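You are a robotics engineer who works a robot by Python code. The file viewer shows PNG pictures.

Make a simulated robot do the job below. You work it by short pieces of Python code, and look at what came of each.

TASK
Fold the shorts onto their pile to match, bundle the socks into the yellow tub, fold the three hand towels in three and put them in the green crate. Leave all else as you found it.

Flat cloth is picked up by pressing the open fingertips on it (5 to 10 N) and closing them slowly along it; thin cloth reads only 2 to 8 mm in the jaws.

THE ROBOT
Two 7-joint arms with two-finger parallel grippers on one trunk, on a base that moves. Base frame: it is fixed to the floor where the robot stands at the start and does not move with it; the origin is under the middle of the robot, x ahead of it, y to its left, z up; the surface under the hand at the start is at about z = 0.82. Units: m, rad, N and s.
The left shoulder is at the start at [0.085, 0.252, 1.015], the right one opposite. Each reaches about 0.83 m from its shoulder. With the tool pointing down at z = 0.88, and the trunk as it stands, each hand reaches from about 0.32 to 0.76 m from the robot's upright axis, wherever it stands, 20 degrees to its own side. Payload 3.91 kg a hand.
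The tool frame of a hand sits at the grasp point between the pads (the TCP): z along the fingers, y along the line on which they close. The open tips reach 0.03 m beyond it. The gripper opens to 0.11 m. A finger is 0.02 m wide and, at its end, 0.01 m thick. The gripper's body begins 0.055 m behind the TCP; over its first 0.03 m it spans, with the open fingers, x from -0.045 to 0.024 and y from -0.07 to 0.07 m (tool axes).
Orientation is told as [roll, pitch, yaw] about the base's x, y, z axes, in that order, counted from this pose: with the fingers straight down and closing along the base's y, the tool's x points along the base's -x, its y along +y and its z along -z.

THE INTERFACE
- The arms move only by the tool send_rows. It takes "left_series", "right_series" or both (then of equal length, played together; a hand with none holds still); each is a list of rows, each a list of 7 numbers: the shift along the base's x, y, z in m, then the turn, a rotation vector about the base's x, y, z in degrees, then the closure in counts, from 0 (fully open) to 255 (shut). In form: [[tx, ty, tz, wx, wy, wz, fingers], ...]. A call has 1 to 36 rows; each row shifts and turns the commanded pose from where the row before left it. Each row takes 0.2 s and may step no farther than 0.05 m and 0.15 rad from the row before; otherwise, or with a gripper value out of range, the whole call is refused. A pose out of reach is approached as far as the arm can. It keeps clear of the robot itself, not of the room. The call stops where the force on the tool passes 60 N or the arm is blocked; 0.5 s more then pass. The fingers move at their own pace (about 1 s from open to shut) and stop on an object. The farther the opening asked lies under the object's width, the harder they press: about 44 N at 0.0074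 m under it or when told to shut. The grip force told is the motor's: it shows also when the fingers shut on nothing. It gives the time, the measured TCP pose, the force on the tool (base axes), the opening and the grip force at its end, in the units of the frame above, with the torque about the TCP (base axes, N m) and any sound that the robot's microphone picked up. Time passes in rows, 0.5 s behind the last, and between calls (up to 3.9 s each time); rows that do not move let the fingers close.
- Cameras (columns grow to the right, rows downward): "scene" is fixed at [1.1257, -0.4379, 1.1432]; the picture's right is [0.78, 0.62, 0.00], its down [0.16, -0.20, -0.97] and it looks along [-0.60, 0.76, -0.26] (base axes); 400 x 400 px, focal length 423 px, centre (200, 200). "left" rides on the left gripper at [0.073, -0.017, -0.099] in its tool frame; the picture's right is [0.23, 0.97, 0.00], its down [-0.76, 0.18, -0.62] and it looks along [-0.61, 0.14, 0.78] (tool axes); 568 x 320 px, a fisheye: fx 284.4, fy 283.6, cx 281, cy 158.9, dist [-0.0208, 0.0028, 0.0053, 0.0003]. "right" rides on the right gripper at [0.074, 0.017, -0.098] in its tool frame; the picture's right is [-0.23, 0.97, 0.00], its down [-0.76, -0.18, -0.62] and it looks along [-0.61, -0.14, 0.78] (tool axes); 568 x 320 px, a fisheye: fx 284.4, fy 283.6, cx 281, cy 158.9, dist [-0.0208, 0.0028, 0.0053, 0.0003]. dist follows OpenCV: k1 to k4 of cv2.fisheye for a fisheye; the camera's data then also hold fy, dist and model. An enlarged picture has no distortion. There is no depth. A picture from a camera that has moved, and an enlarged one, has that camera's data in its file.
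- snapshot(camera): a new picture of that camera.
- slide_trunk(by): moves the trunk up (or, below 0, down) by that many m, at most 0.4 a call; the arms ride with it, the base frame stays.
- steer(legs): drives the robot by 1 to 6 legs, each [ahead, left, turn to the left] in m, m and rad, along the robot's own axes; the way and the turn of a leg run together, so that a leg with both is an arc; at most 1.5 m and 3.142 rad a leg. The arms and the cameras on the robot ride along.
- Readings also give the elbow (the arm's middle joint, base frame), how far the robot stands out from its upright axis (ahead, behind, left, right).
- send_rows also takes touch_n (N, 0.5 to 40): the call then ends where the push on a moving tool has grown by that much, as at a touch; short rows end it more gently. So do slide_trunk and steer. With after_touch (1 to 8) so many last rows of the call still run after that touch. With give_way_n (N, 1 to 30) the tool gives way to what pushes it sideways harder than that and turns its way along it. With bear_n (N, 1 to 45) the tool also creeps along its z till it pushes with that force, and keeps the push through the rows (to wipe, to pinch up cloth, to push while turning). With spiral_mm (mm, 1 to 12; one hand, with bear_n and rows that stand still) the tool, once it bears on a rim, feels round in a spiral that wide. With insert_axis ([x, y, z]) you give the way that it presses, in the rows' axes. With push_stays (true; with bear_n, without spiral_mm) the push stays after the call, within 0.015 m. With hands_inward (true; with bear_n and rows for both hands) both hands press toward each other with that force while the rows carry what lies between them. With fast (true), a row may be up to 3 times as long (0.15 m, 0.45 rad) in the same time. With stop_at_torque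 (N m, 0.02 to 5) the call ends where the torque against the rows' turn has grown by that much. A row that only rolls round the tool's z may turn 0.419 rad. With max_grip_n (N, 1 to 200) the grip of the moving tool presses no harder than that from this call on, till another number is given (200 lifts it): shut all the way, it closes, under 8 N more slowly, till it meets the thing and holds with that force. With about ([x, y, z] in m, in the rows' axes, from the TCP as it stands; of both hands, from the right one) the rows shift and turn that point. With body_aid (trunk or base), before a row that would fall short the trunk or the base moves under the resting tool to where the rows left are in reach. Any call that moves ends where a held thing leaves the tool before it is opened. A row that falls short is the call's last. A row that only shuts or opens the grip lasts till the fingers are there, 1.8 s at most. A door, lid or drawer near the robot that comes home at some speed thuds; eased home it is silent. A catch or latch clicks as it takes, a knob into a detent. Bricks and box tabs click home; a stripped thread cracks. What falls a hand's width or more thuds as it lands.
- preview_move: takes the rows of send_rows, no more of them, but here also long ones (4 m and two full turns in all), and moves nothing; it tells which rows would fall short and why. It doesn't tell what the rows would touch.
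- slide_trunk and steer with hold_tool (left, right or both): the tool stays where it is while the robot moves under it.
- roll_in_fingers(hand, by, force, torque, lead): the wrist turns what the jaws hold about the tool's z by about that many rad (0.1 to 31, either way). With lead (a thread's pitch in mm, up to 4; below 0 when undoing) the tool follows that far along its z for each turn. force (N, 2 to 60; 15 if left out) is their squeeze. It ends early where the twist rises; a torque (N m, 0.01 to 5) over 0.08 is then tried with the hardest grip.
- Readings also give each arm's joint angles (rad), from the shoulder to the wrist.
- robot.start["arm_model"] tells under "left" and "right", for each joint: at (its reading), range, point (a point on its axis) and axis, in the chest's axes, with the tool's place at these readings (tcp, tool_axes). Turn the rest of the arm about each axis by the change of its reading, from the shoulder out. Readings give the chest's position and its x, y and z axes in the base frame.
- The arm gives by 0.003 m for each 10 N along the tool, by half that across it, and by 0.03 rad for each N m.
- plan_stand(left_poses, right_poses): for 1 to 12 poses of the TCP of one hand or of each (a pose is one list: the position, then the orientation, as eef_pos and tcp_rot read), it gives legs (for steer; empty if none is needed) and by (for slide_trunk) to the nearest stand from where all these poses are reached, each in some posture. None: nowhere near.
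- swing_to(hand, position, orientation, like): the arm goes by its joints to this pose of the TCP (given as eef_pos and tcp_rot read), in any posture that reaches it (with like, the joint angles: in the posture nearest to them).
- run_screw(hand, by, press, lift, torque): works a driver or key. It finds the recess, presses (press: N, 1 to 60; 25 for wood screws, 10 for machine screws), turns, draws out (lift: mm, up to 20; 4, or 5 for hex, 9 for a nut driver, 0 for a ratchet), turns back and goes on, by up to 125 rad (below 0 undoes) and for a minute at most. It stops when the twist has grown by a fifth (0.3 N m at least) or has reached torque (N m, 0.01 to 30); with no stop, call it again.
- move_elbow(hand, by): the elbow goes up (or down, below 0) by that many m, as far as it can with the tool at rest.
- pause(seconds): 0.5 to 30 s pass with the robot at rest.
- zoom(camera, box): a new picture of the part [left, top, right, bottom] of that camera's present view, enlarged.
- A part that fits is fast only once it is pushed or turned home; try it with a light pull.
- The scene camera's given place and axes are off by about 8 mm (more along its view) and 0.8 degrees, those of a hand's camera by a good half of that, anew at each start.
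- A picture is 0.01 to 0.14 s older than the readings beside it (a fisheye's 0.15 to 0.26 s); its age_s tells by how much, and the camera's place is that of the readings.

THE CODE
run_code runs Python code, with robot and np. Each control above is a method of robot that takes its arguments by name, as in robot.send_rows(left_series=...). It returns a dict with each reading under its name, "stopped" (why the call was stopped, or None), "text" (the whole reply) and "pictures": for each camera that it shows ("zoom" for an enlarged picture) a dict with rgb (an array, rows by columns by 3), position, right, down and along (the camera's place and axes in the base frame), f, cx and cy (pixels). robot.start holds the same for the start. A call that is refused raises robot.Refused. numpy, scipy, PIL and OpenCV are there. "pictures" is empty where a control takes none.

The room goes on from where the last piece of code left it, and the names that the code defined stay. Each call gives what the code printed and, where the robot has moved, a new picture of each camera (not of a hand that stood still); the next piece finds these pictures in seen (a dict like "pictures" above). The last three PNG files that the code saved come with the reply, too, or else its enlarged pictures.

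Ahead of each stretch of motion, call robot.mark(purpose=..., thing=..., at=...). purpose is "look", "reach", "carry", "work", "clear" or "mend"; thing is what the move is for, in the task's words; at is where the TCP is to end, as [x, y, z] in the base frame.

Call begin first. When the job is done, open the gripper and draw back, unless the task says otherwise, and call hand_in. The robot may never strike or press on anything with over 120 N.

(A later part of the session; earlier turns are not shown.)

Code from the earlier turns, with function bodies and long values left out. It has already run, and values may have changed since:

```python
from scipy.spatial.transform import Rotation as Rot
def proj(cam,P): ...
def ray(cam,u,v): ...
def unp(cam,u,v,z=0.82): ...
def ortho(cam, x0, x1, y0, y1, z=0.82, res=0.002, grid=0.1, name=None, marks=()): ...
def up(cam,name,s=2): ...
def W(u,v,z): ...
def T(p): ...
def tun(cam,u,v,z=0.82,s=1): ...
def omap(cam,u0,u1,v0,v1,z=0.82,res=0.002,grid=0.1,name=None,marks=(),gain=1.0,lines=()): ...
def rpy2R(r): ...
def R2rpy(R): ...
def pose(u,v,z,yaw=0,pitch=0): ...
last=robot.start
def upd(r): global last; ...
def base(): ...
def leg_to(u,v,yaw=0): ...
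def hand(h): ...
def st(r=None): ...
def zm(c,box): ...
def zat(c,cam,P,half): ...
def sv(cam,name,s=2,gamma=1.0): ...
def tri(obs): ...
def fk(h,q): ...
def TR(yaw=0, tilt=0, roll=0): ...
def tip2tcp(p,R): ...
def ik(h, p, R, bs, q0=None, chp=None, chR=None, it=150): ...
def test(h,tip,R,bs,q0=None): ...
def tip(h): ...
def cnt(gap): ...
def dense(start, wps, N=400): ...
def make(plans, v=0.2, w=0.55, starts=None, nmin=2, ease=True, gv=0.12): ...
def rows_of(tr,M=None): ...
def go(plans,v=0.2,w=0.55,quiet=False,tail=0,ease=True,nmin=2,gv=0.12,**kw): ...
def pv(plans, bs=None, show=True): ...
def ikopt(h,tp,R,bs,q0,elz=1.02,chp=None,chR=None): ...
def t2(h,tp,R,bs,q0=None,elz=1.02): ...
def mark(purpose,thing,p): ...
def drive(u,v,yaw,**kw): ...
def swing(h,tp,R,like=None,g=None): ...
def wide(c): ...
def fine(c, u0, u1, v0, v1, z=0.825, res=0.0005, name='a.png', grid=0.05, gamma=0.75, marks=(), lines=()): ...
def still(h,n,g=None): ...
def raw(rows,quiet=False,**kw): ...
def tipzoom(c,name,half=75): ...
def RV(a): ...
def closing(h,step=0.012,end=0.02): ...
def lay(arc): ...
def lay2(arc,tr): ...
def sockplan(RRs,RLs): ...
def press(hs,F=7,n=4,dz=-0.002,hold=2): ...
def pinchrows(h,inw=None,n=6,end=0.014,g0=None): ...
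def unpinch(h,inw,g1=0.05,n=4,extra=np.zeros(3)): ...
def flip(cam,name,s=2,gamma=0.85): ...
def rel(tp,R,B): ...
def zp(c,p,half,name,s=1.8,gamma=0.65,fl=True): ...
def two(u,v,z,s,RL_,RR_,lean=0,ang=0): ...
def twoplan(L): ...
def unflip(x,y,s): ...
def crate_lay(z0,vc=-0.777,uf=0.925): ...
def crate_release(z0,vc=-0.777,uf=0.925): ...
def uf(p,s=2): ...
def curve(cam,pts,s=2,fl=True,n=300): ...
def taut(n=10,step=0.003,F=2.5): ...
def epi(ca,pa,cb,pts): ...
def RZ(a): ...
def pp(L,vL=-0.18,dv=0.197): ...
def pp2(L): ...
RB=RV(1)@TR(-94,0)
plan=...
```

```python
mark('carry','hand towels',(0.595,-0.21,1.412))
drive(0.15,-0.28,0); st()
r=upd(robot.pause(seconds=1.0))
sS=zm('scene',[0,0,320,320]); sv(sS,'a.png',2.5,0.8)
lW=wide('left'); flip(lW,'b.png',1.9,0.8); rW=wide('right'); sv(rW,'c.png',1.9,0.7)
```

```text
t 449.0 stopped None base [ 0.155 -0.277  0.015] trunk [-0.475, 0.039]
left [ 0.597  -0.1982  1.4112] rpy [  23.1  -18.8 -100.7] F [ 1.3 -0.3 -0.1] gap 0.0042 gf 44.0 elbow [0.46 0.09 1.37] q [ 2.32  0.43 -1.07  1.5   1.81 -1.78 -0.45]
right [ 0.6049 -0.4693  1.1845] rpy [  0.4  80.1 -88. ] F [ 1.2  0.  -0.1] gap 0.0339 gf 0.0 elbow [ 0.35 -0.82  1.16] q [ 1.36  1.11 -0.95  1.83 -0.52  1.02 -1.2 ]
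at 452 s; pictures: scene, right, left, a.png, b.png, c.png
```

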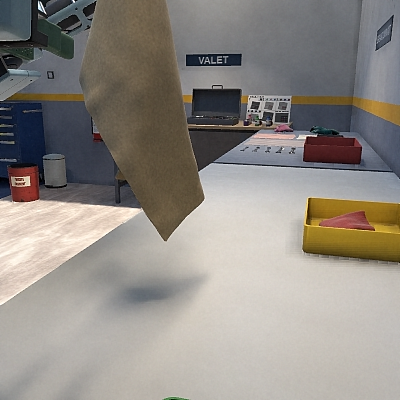

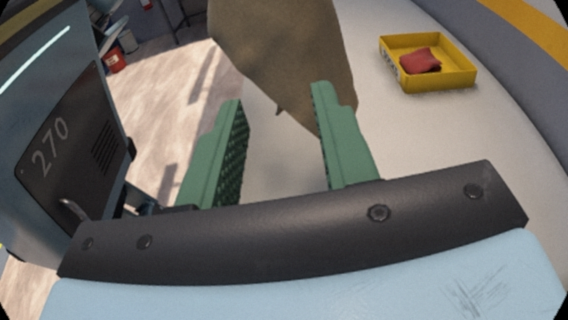

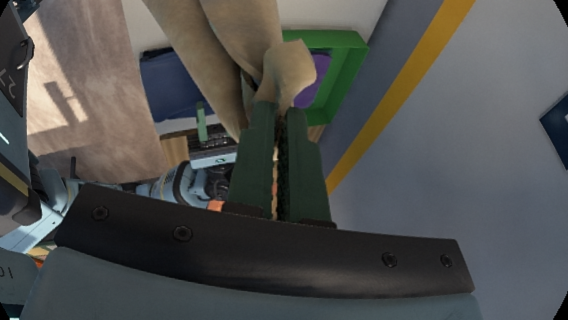

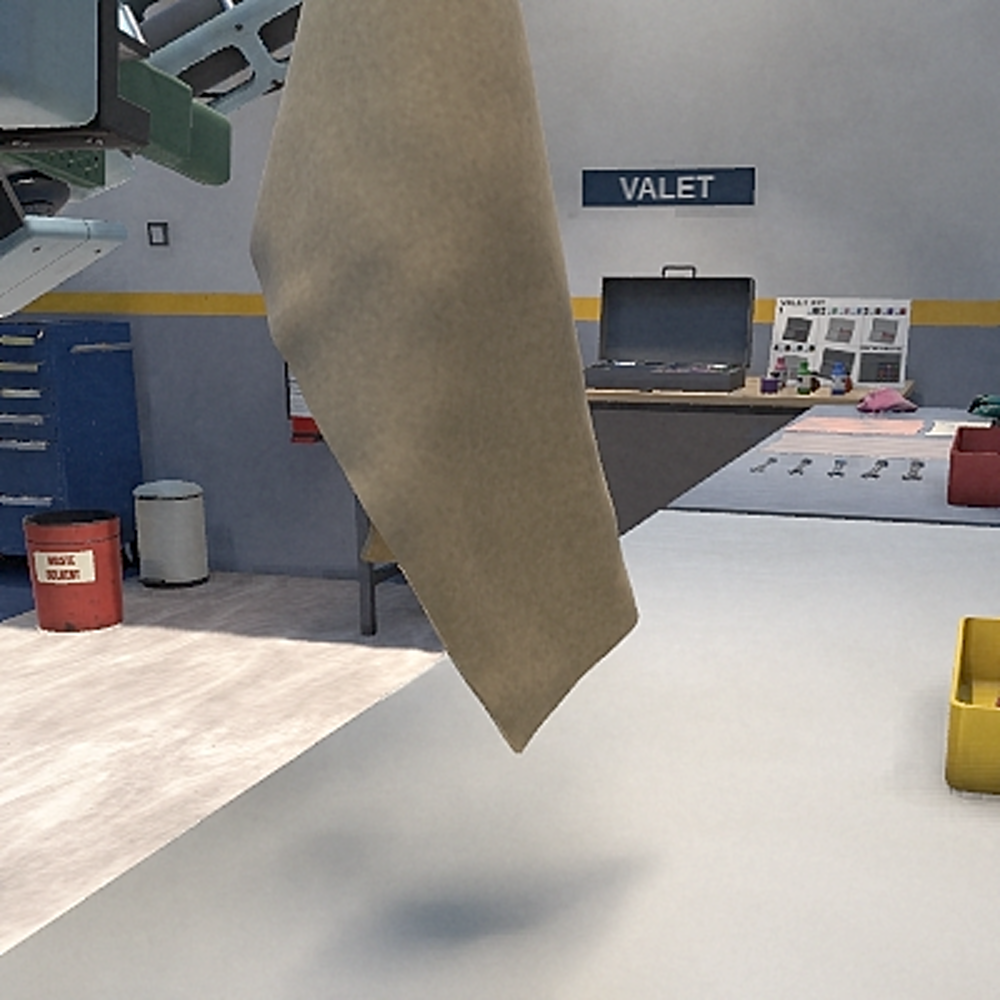

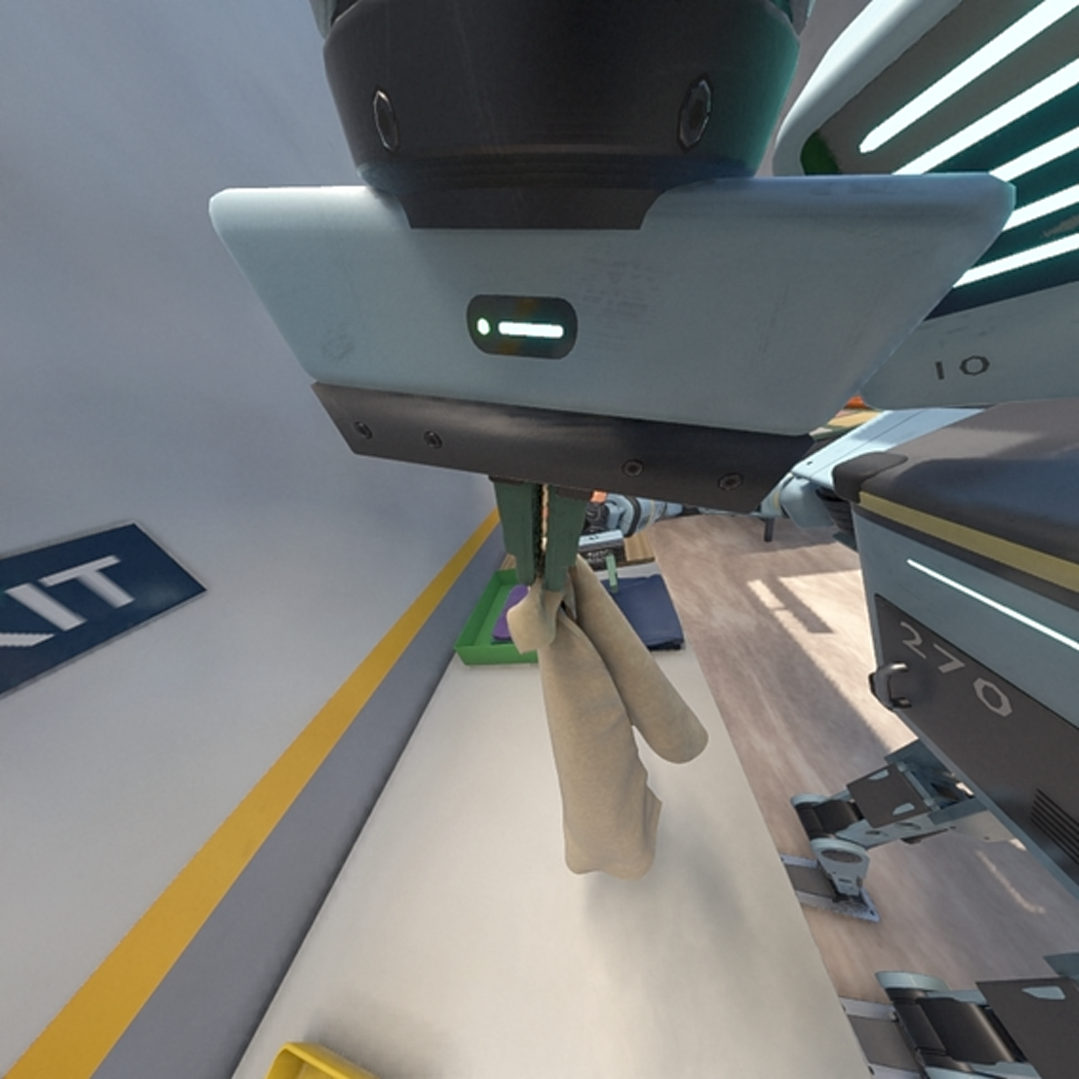

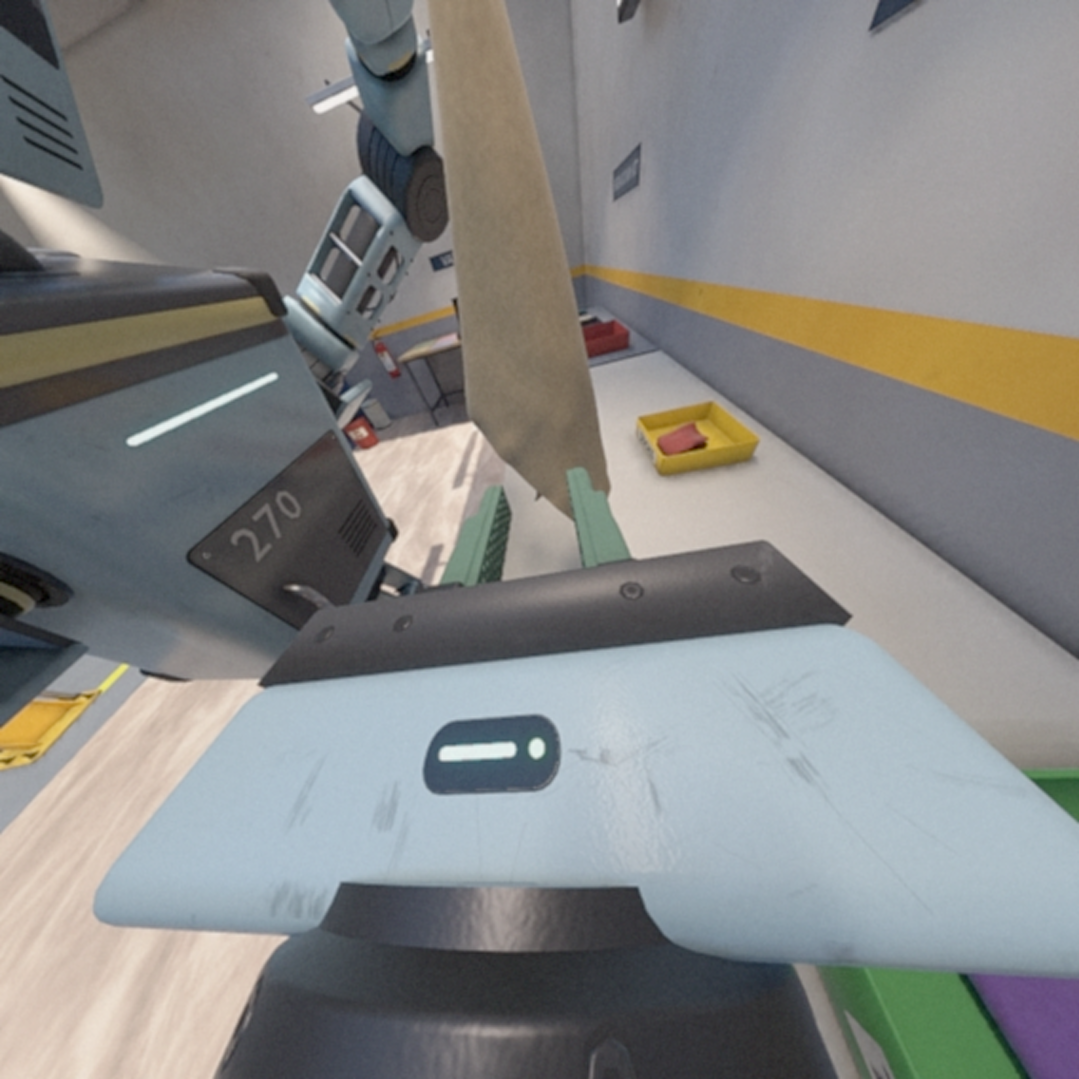

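```python
pl,RL=tip('left'); print(pl)
def spin(R,a): return R@Rot.from_euler('z',-a,degrees=True).as_matrix()
plan={'left':[((0.61,-0.22,1.39),spin(RL,65)),((0.61,-0.24,1.39),spin(RL,130))]}
if 'every row' in pv(plan):
    mark('work','hand towels',(0.6,-0.23,1.414))
    go(plan,v=0.1,w=0.6,tail=5)
    sS=zm('scene',[0,0,260,260]); sv(sS,'a.png',2.5,0.7)
    lW=wide('left'); flip(lW,'b.png',1.9,0.8); rW=zm('right',[150,0,420,150]); sv(rW,'c.png',1.9,0.7)
```

```text
[ 0.60661163 -0.20806752  1.38508571]
every row is in reach
NOTE ['left_mean force: [1.01, 0.35, 0.01]', 'right_mean force: [1.22, 0.65, -0.08]', "left joints allow a turn about the tool's z of: [4.712, -1.222]"]
rows 25
t 456.7 stopped None base [ 0.155 -0.277  0.015] trunk [-0.475, 0.039]
left [ 0.5991 -0.2299  1.4162] rpy [-29.3  -4.7  34.5] F [ 1.2  0.  -0.1] gap 0.0045 gf 44.4 elbow [0.44 0.08 1.41] q [ 2.46  0.39 -1.28  1.44  1.92 -1.64  1.8 ]
right [ 0.6046 -0.4686  1.1847] rpy [  0.6  80.  -87.9] F [ 1.5  0.1 -0.2] gap 0.0339 gf 0.0 elbow [ 0.35 -0.81  1.16] q [ 1.36  1.11 -0.95  1.83 -0.52  1.02 -1.2 ]
at 459 s; pictures: scene, left, a.png, b.png, c.png
```

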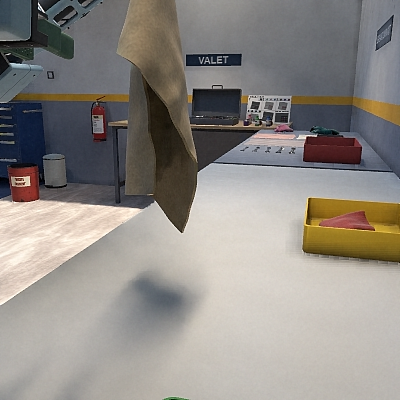

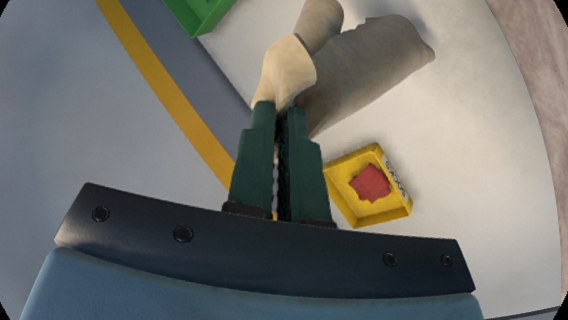

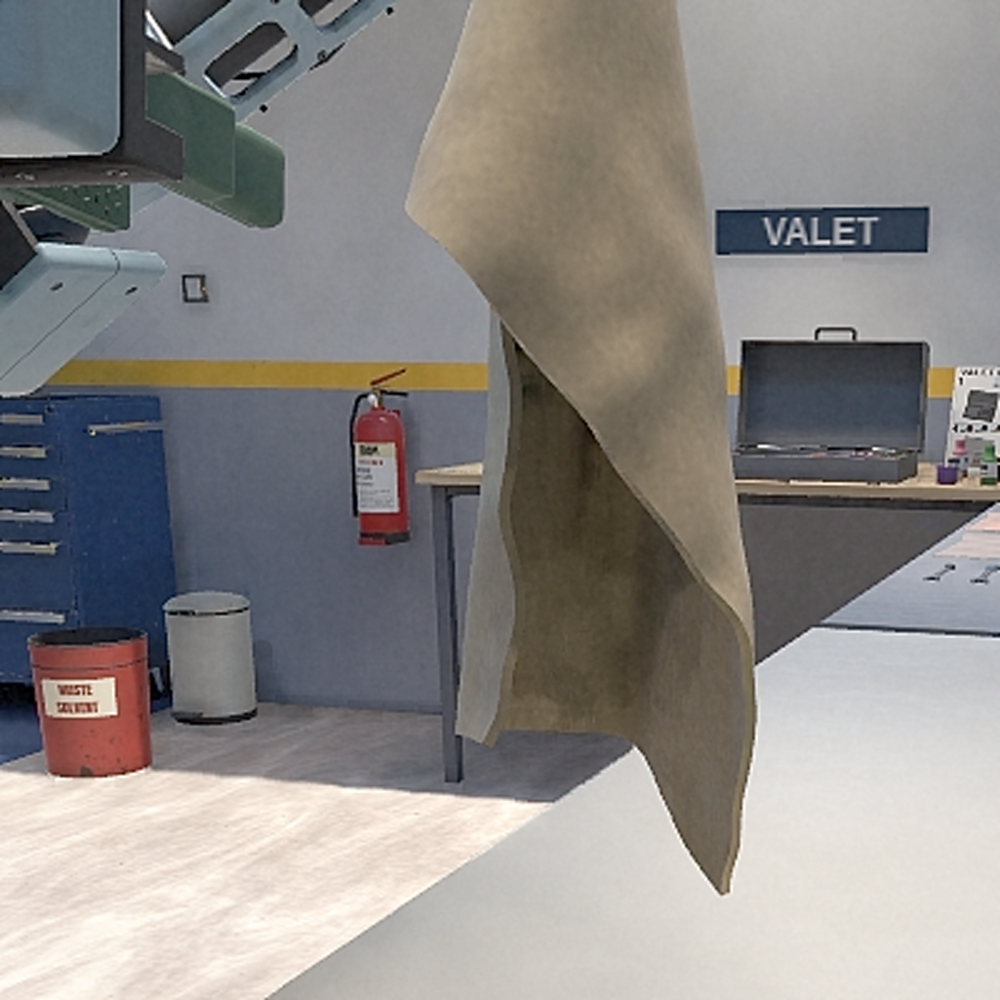

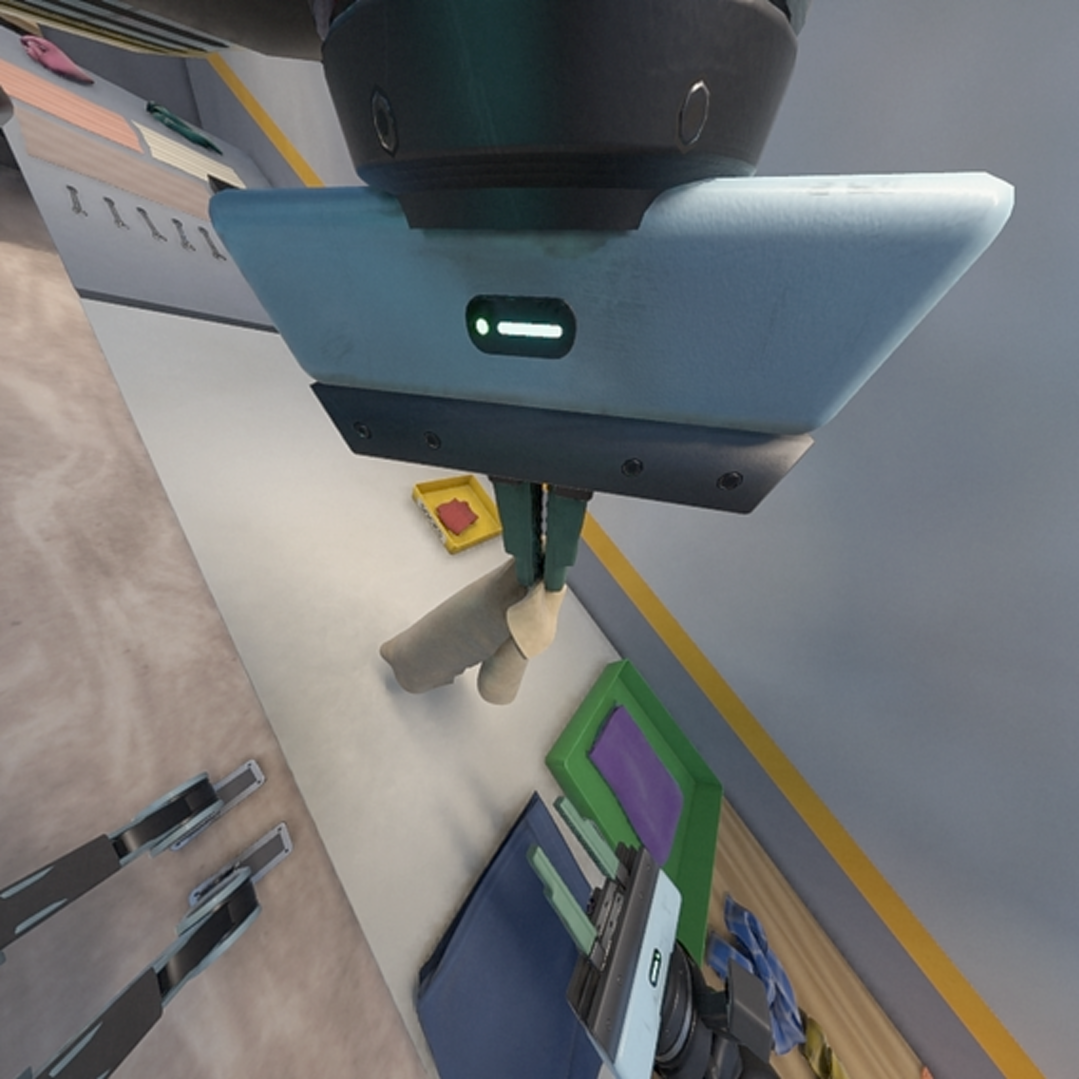

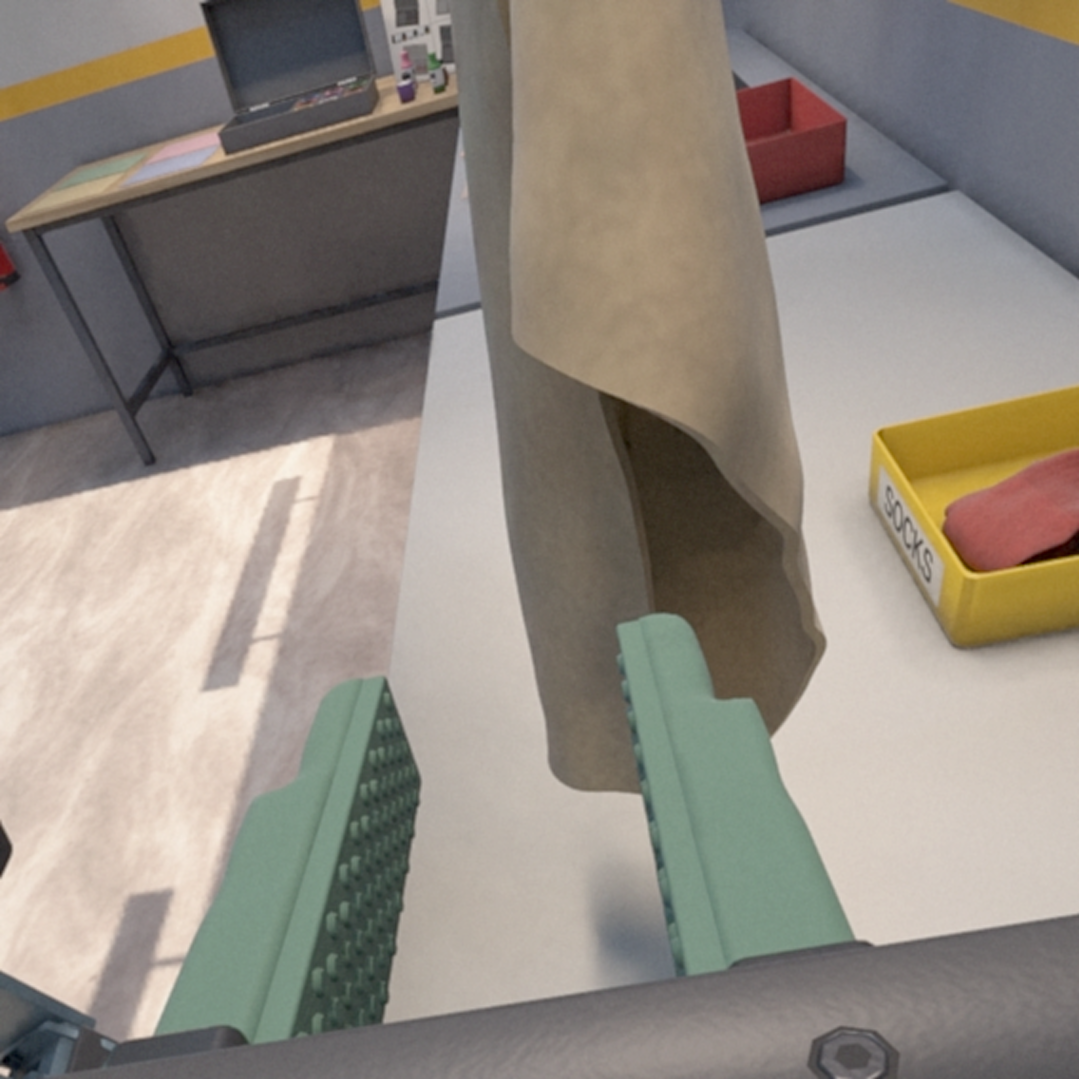

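```python
sS=zm('scene',[110,160,210,260]); sv(sS,'a.png',2.5,0.6)
lW=zp('left',(0.56,-0.25,0.97),45,'b.png',s=1.9,gamma=0.8)
rW=zp('right',(0.58,-0.25,0.96),45,'c.png',s=1.9,gamma=0.7,fl=False)
```

```text
at 463 s; pictures: a.png, b.png, c.png
```

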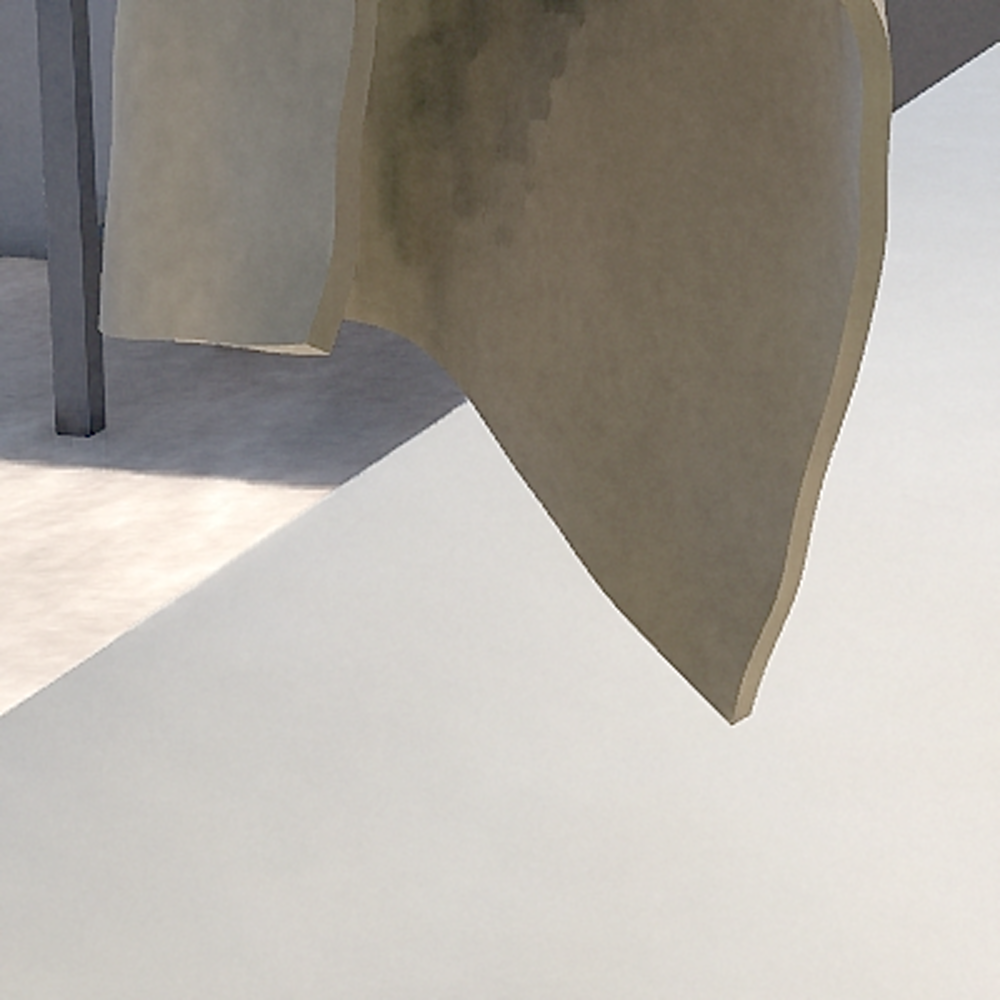

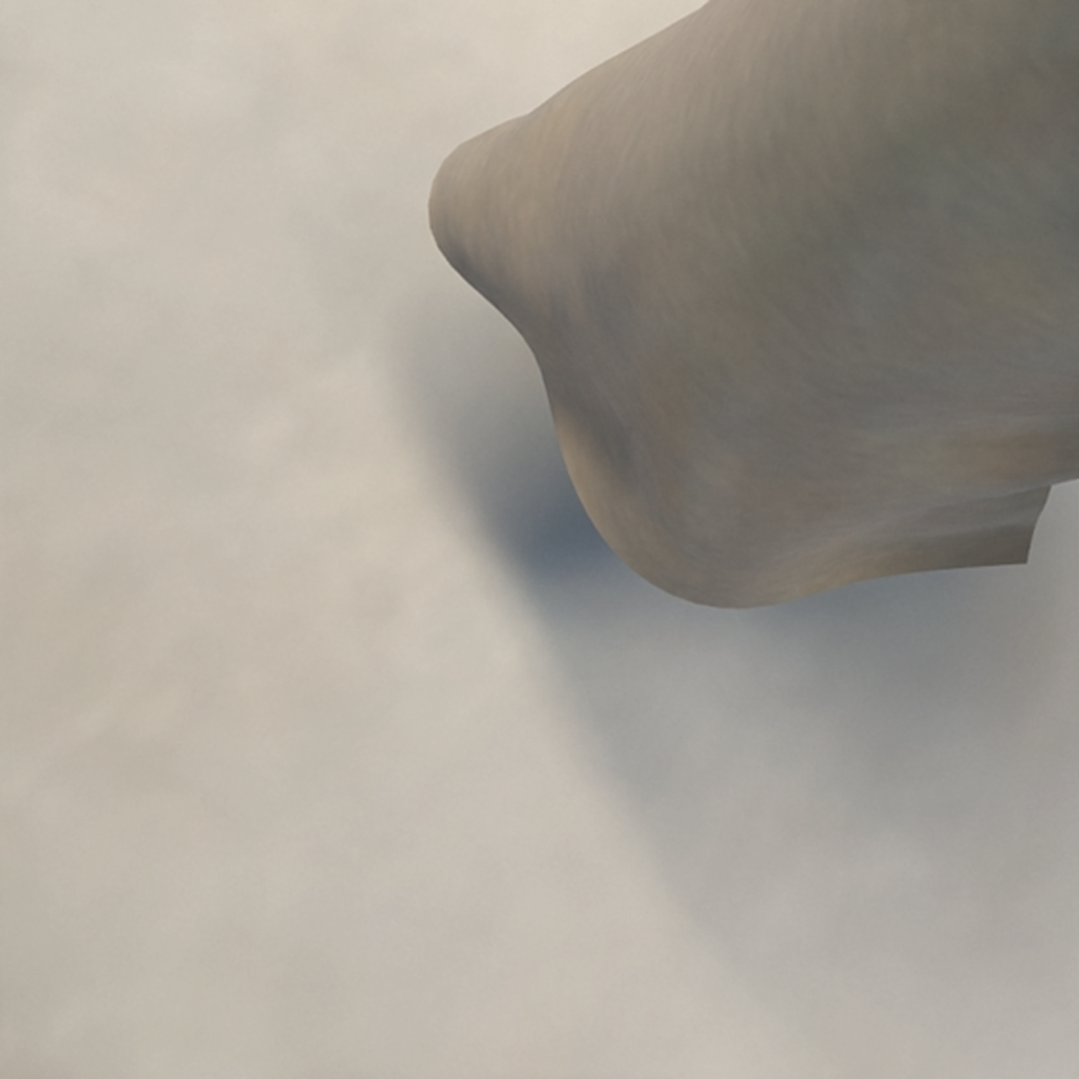

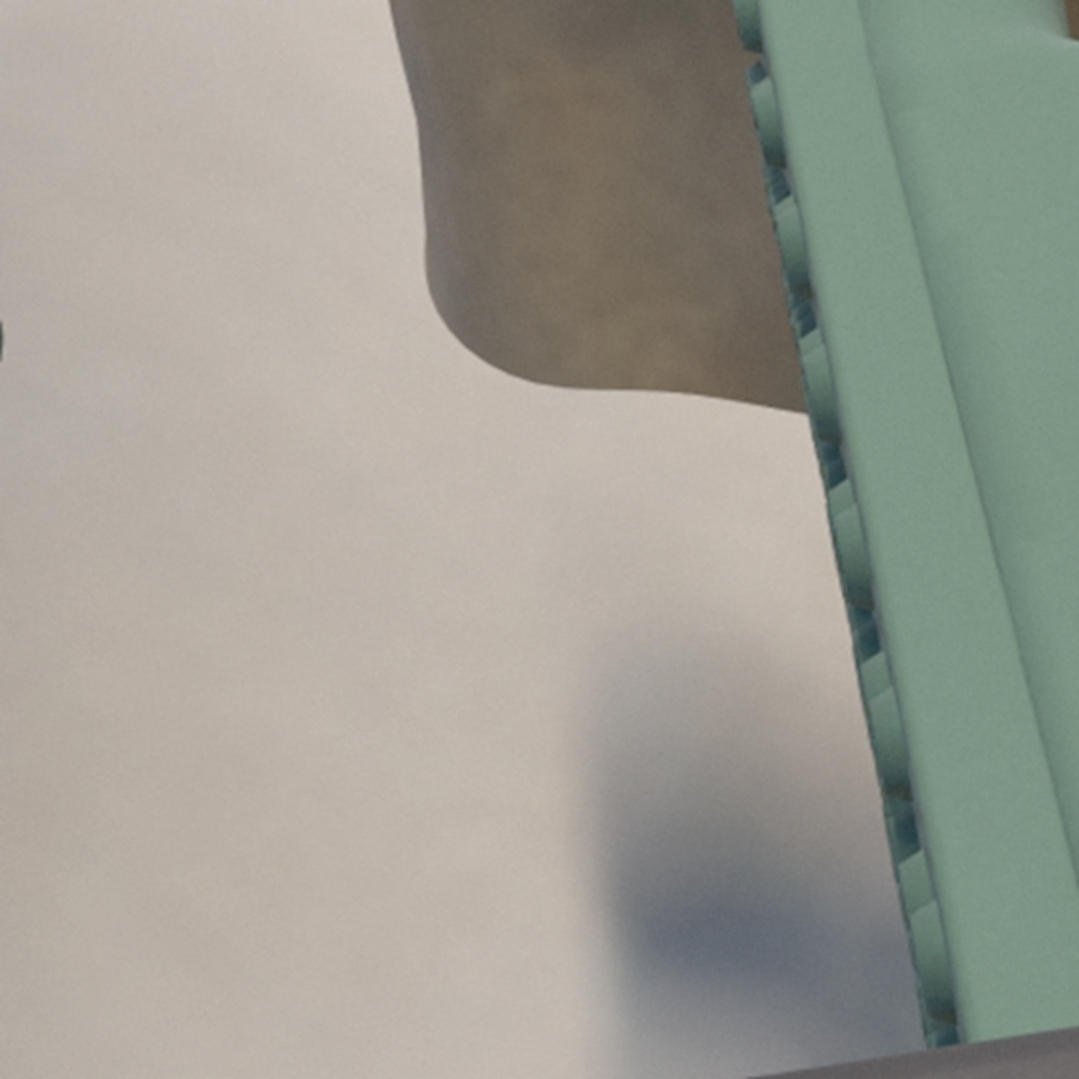

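```python
D,e=tri([(sS,310/2.5,346/2.5),(lW,*uf((1027,563),1.9))]); print('D',D,e)
for q in [(950,567),(880,578),(800,600),(740,608),(660,585),(580,500),(530,345),(430,205)]:
    print(q,tun(lW,*uf(q,1.9),D[2]).round(3))
for q in [(800,410),(700,395),(550,385),(450,335)]:
    print('r',q,tun(rW,*q,D[2],1.9).round(3))
print('A ray',[tun(sS,735,722,z,2.5).round(3) for z in (0.87,0.885,0.9)])
print(tip('left')[0])
```

```text
D [ 0.6282 -0.2855  0.9927] [0.0005 0.0005]
(950, 567) [ 0.617 -0.276  0.993]
(880, 578) [ 0.606 -0.269  0.993]
(800, 600) [ 0.592 -0.263  0.993]
(740, 608) [ 0.584 -0.257  0.993]
(660, 585) [ 0.575 -0.244  0.993]
(580, 500) [ 0.571 -0.223  0.993]
(530, 345) [ 0.576 -0.193  0.993]
(430, 205) [ 0.573 -0.159  0.993]
r (800, 410) [ 0.618 -0.267  0.993]
r (700, 395) [ 0.606 -0.261  0.993]
r (550, 385) [ 0.588 -0.255  0.993]
r (450, 335) [ 0.576 -0.243  0.993]
A ray [array([ 0.629, -0.092,  0.87 ]), array([ 0.642, -0.133,  0.885]), array([ 0.655, -0.174,  0.9  ])]
[ 0.60921425 -0.24075338  1.39012025]
at 463 s; pictures: none, as the robot has not moved
```

```python
RG=TR(-43,-80); d=RG[:,2]; print(d)
tgt=D+np.array([0,0,0.012])
plan={'right':[((0.675,-0.385,1.075),TR(-60,-80),cnt(0.03)),(tgt-0.042*d,RG,cnt(0.03))]}
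if 'every row' in pv({'right':plan['right']+[(tgt+0.025*d,RG)]}):
    mark('reach','hand towels',tuple(tgt-0.005*d))
    go(plan,v=0.13,w=0.5)
    sS=zp('scene',tuple(D),45,'a.png',s=2.5,gamma=0.6)
    rW=zp('right',tuple(D),80,'c.png',s=1.9,gamma=0.6,fl=False)
    lW=zp('left',tuple(D),40,'b.png',s=1.9,gamma=0.8)
```

```text
[-0.7202428   0.67163727 -0.17364818]
right hand would fall short: row 2 (row 2: joint 6 at its end (1 is at the shoulder); short by 0.022 m and 0.07 rad; another posture of the arm reaches the last pose; with body_aid the robot looks for a place from which the rows are in reach)
at 463 s; pictures: scene
```

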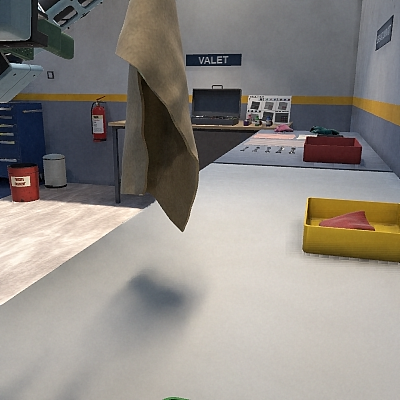

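```python
RG=TR(-56,-80); d=RG[:,2]; print(d)
plan={'right':[((0.66,-0.39,1.075),TR(-68,-80),cnt(0.03)),(tgt-0.042*d,RG,cnt(0.03))]}
if 'every row' in pv({'right':plan['right']+[(tgt+0.025*d,RG)]}):
    mark('reach','hand towels',tuple(tgt-0.005*d))
    go(plan,v=0.13,w=0.5)
    sS=zp('scene',tuple(D),45,'a.png',s=2.5,gamma=0.6)
    rW=zp('right',tuple(D),80,'c.png',s=1.9,gamma=0.6,fl=False)
    lW=zp('left',tuple(D),40,'b.png',s=1.9,gamma=0.8)
```

```text
[-0.55069751  0.81644263 -0.17364818]
every row is in reach
NOTE ["right joints allow a turn about the tool's z of: [5.061, -1.396]"]
rows 10
t 465.5 stopped None base [ 0.155 -0.277  0.015] trunk [-0.475, 0.039]
left [ 0.5993 -0.2297  1.416 ] rpy [-29.3  -4.8  34.5] F [ 1.3 -0.3  0. ] gap 0.0045 gf 43.5 elbow [0.44 0.08 1.41] q [ 2.46  0.39 -1.28  1.44  1.92 -1.64  1.8 ]
right [ 0.668  -0.3437  1.0169] rpy [  0.6  80.  -55.2] F [1.7 0.9 0.2] gap 0.0309 gf 0.1 elbow [ 0.49 -0.61  1.09] q [ 1.4   0.33 -1.13  0.85 -0.69  1.7  -1.68]
at 466 s; pictures: scene, right, a.png, c.png, b.png
```

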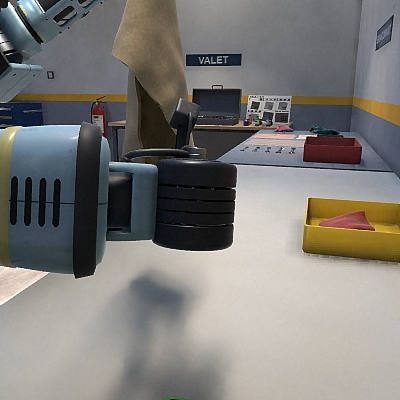

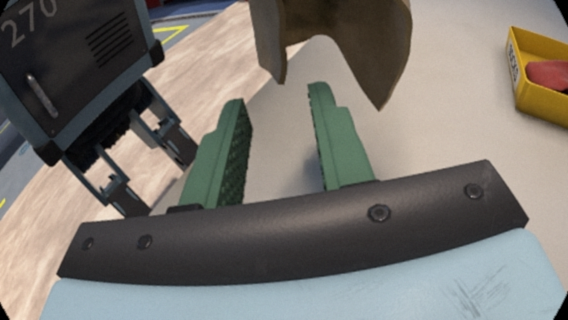

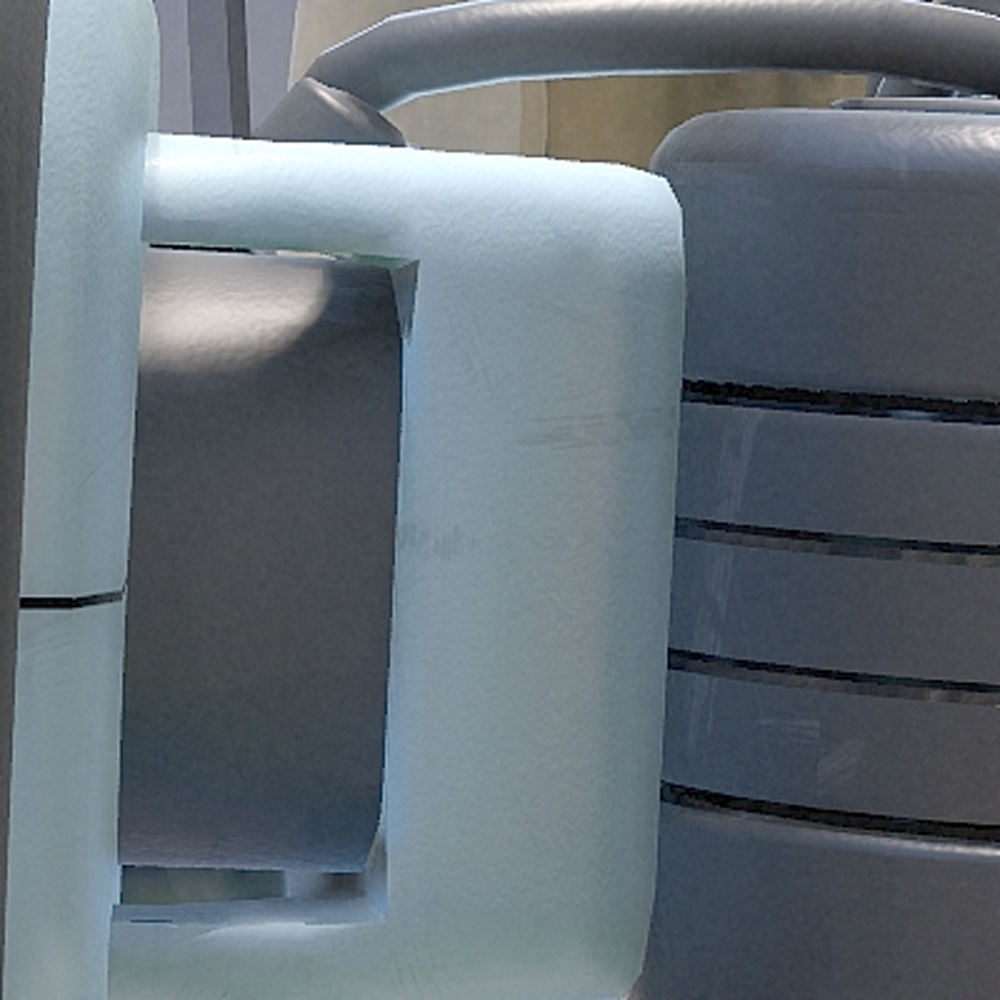

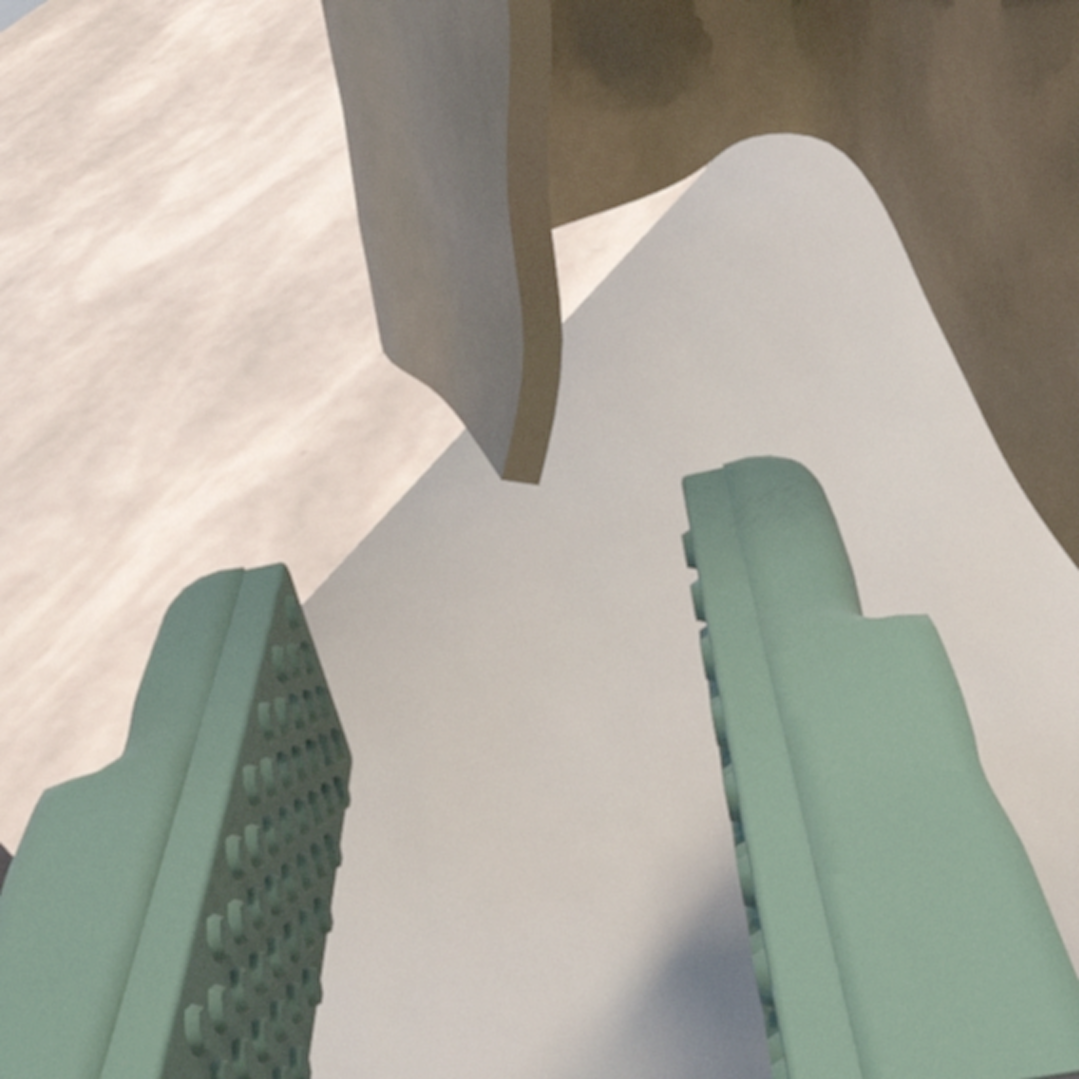

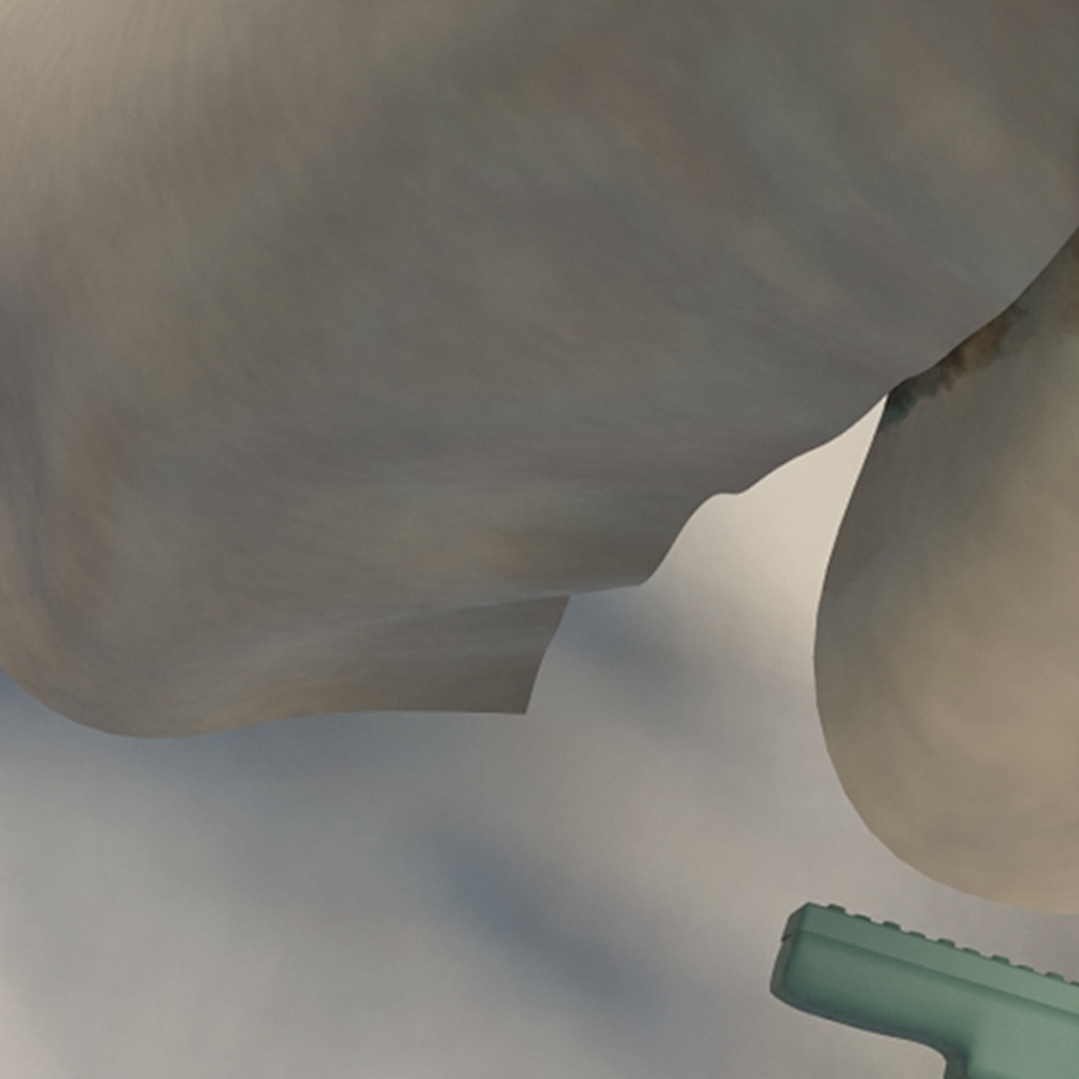

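```python
p,R=tip('right'); gp=last['right_finger_gap']
for s in (1,-1):
    q=p+s*gp/2*R[:,1]+0.01*R[:,0]; print(s,q.round(4),(proj(rW,W(*q))*1.9).round(),((568-proj(lW,W(*q)))*1.9).round())
```

```text
1 [ 0.6632 -0.3092  1.0216] [670. 558.] [907. 625.]
-1 [ 0.6377 -0.3265  1.0215] [309. 635.] [830. 862.]
at 466 s; pictures: none, as the robot has not moved
```

```python
for a in (0,1):
    c,e=tri([(rW,(521+5*a)/1.9,(482+65*a)/1.9),(lW,*uf((526+22*a,712-43*a),1.9))]); print(c,e,'tool',(R.T@(c-p)).round(4))
for q in [(420,712),(300,716)]:
    c2=tun(lW,*uf((q[0]+22,q[1]-43),1.9),c[2]); print('flap',(R.T@(c2-p)).round(4))
```

```text
[ 0.6219 -0.2816  1.0009] [0.0037 0.0037] tool [-0.0024 -0.0033  0.0489]
[ 0.6255 -0.2819  0.9949] [0.0002 0.0002] tool [-0.0087 -0.0005  0.0477]
flap [-0.0061 -0.0044  0.0622]
flap [-0.0034 -0.0094  0.0778]
at 466 s; pictures: none, as the robot has not moved
```

```python
plan={'right':[(p+R@np.array([0.005,-0.001,0.045]),RG,cnt(0.03)),(p+R@np.array([0.006,-0.003,0.073]),RG,cnt(0.027))]}
if 'every row' in pv(plan):
    mark('reach','hand towels',tuple(p+R@np.array([0.006,-0.003,0.043])))
    go(plan,v=0.07,w=0.45,quiet=True)
    raw({'right':[[0,0,0,0,0,0,255]]})
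    rW=zp('right',tuple(tip('right')[0]),80,'c.png',s=1.9,gamma=0.6,fl=False)
```

```text
every row is in reach
NOTE ["right joints allow a turn about the tool's z of: [5.236, -1.571]"]
NOTE ['left_mean force: [1.11, 0.22, -0.01]', 'right_mean force: [1.45, 1.07, 0.08]', "right joints allow a turn about the tool's z of: [5.236, -1.571]"]
t 468.4 stopped None base [ 0.155 -0.277  0.015] trunk [-0.475, 0.039]
left [ 0.5993 -0.2296  1.4159] rpy [-29.3  -4.7  34.5] F [ 1.1 -0.1 -0.1] gap 0.0045 gf 43.8 elbow [0.44 0.08 1.41] q [ 2.46  0.39 -1.27  1.44  1.92 -1.64  1.8 ]
right [ 0.625  -0.2855  1.0103] rpy [ -0.4  80.  -56.8] F [1.7 0.5 0.1] gap 0.0027 gf 43.6 elbow [ 0.48 -0.62  1.07] q [ 1.33  0.36 -1.17  1.13 -0.69  1.46 -1.59]
tips {'right': array([ 0.6087, -0.2609,  1.0051])}
at 469 s; pictures: scene, right, c.png
```

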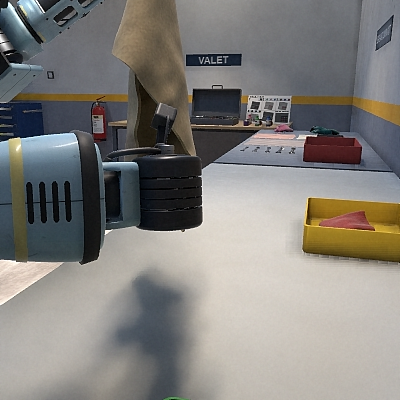

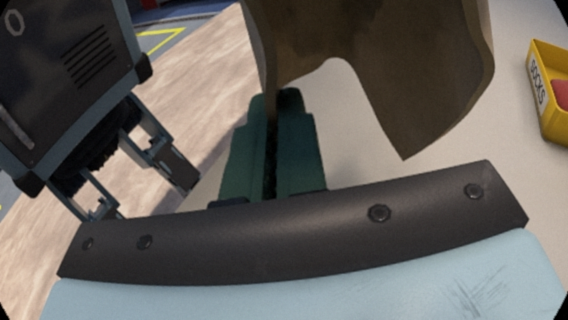

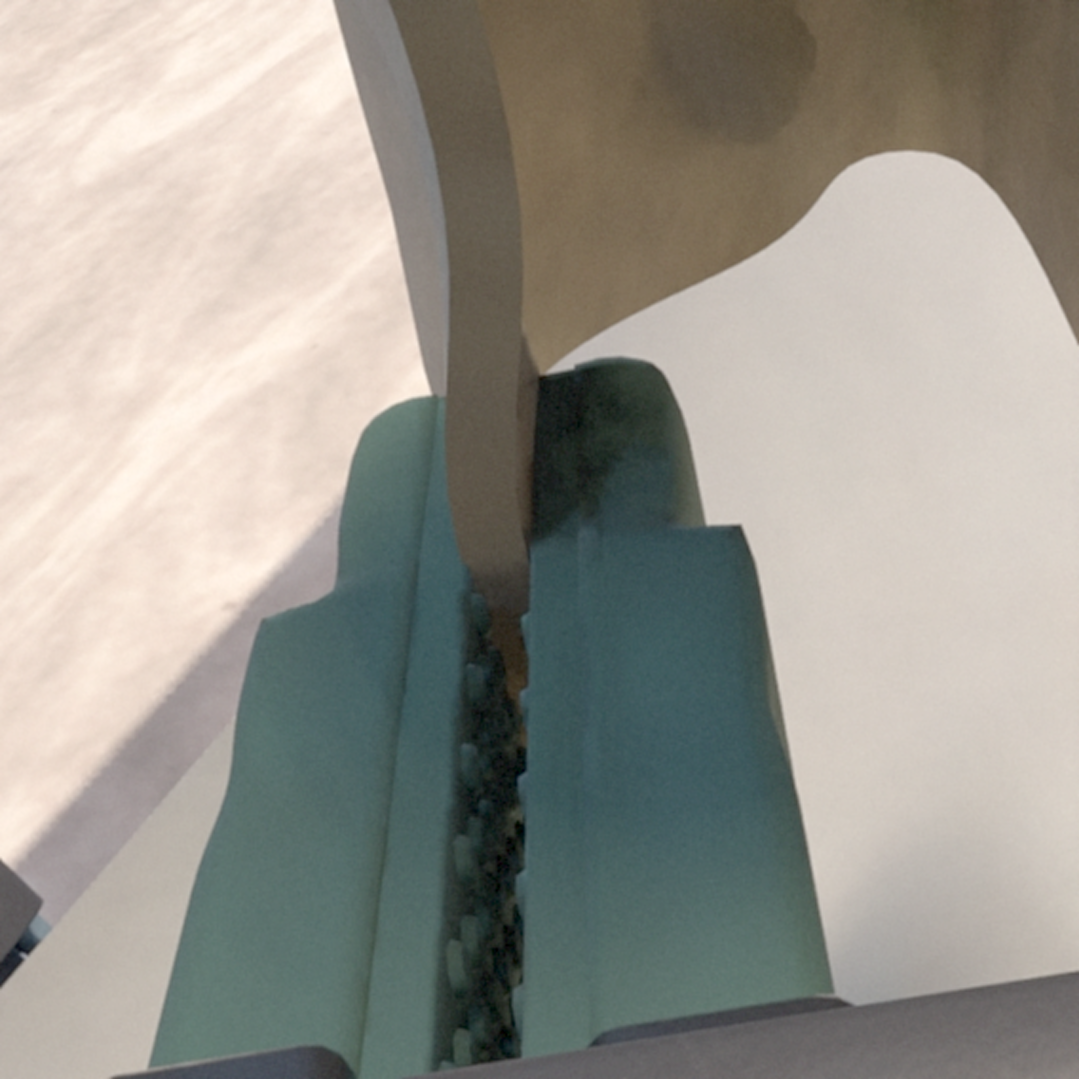

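```python
R3=RV(24)@TR(-95,-12)
plan={'right':[((0.62,-0.39,1.125),TR(-75,-52)),((0.62,-0.42,1.28),RV(12)@TR(-90,-22)),((0.61,-0.37,1.39),R3)],
      'left':[((0.62,-0.14,1.35),RV(18)@TR(-25,8,-14)),((0.62,-0.075,1.24),RV(8)@TR(-80,22)),((0.62,-0.185,1.10),TR(-94,42))]}
R4=spin(RV(20)@TR(-95,-22),-88); R5=RV(18)@TR(90,32)
t=pv({'right':plan['right']+[((0.60,-0.36,1.39),R4),((0.59,-0.35,1.39),R5)]}); t2=pv(plan)
```

```text
every row is in reach
every row is in reach
at 470 s; pictures: scene
```

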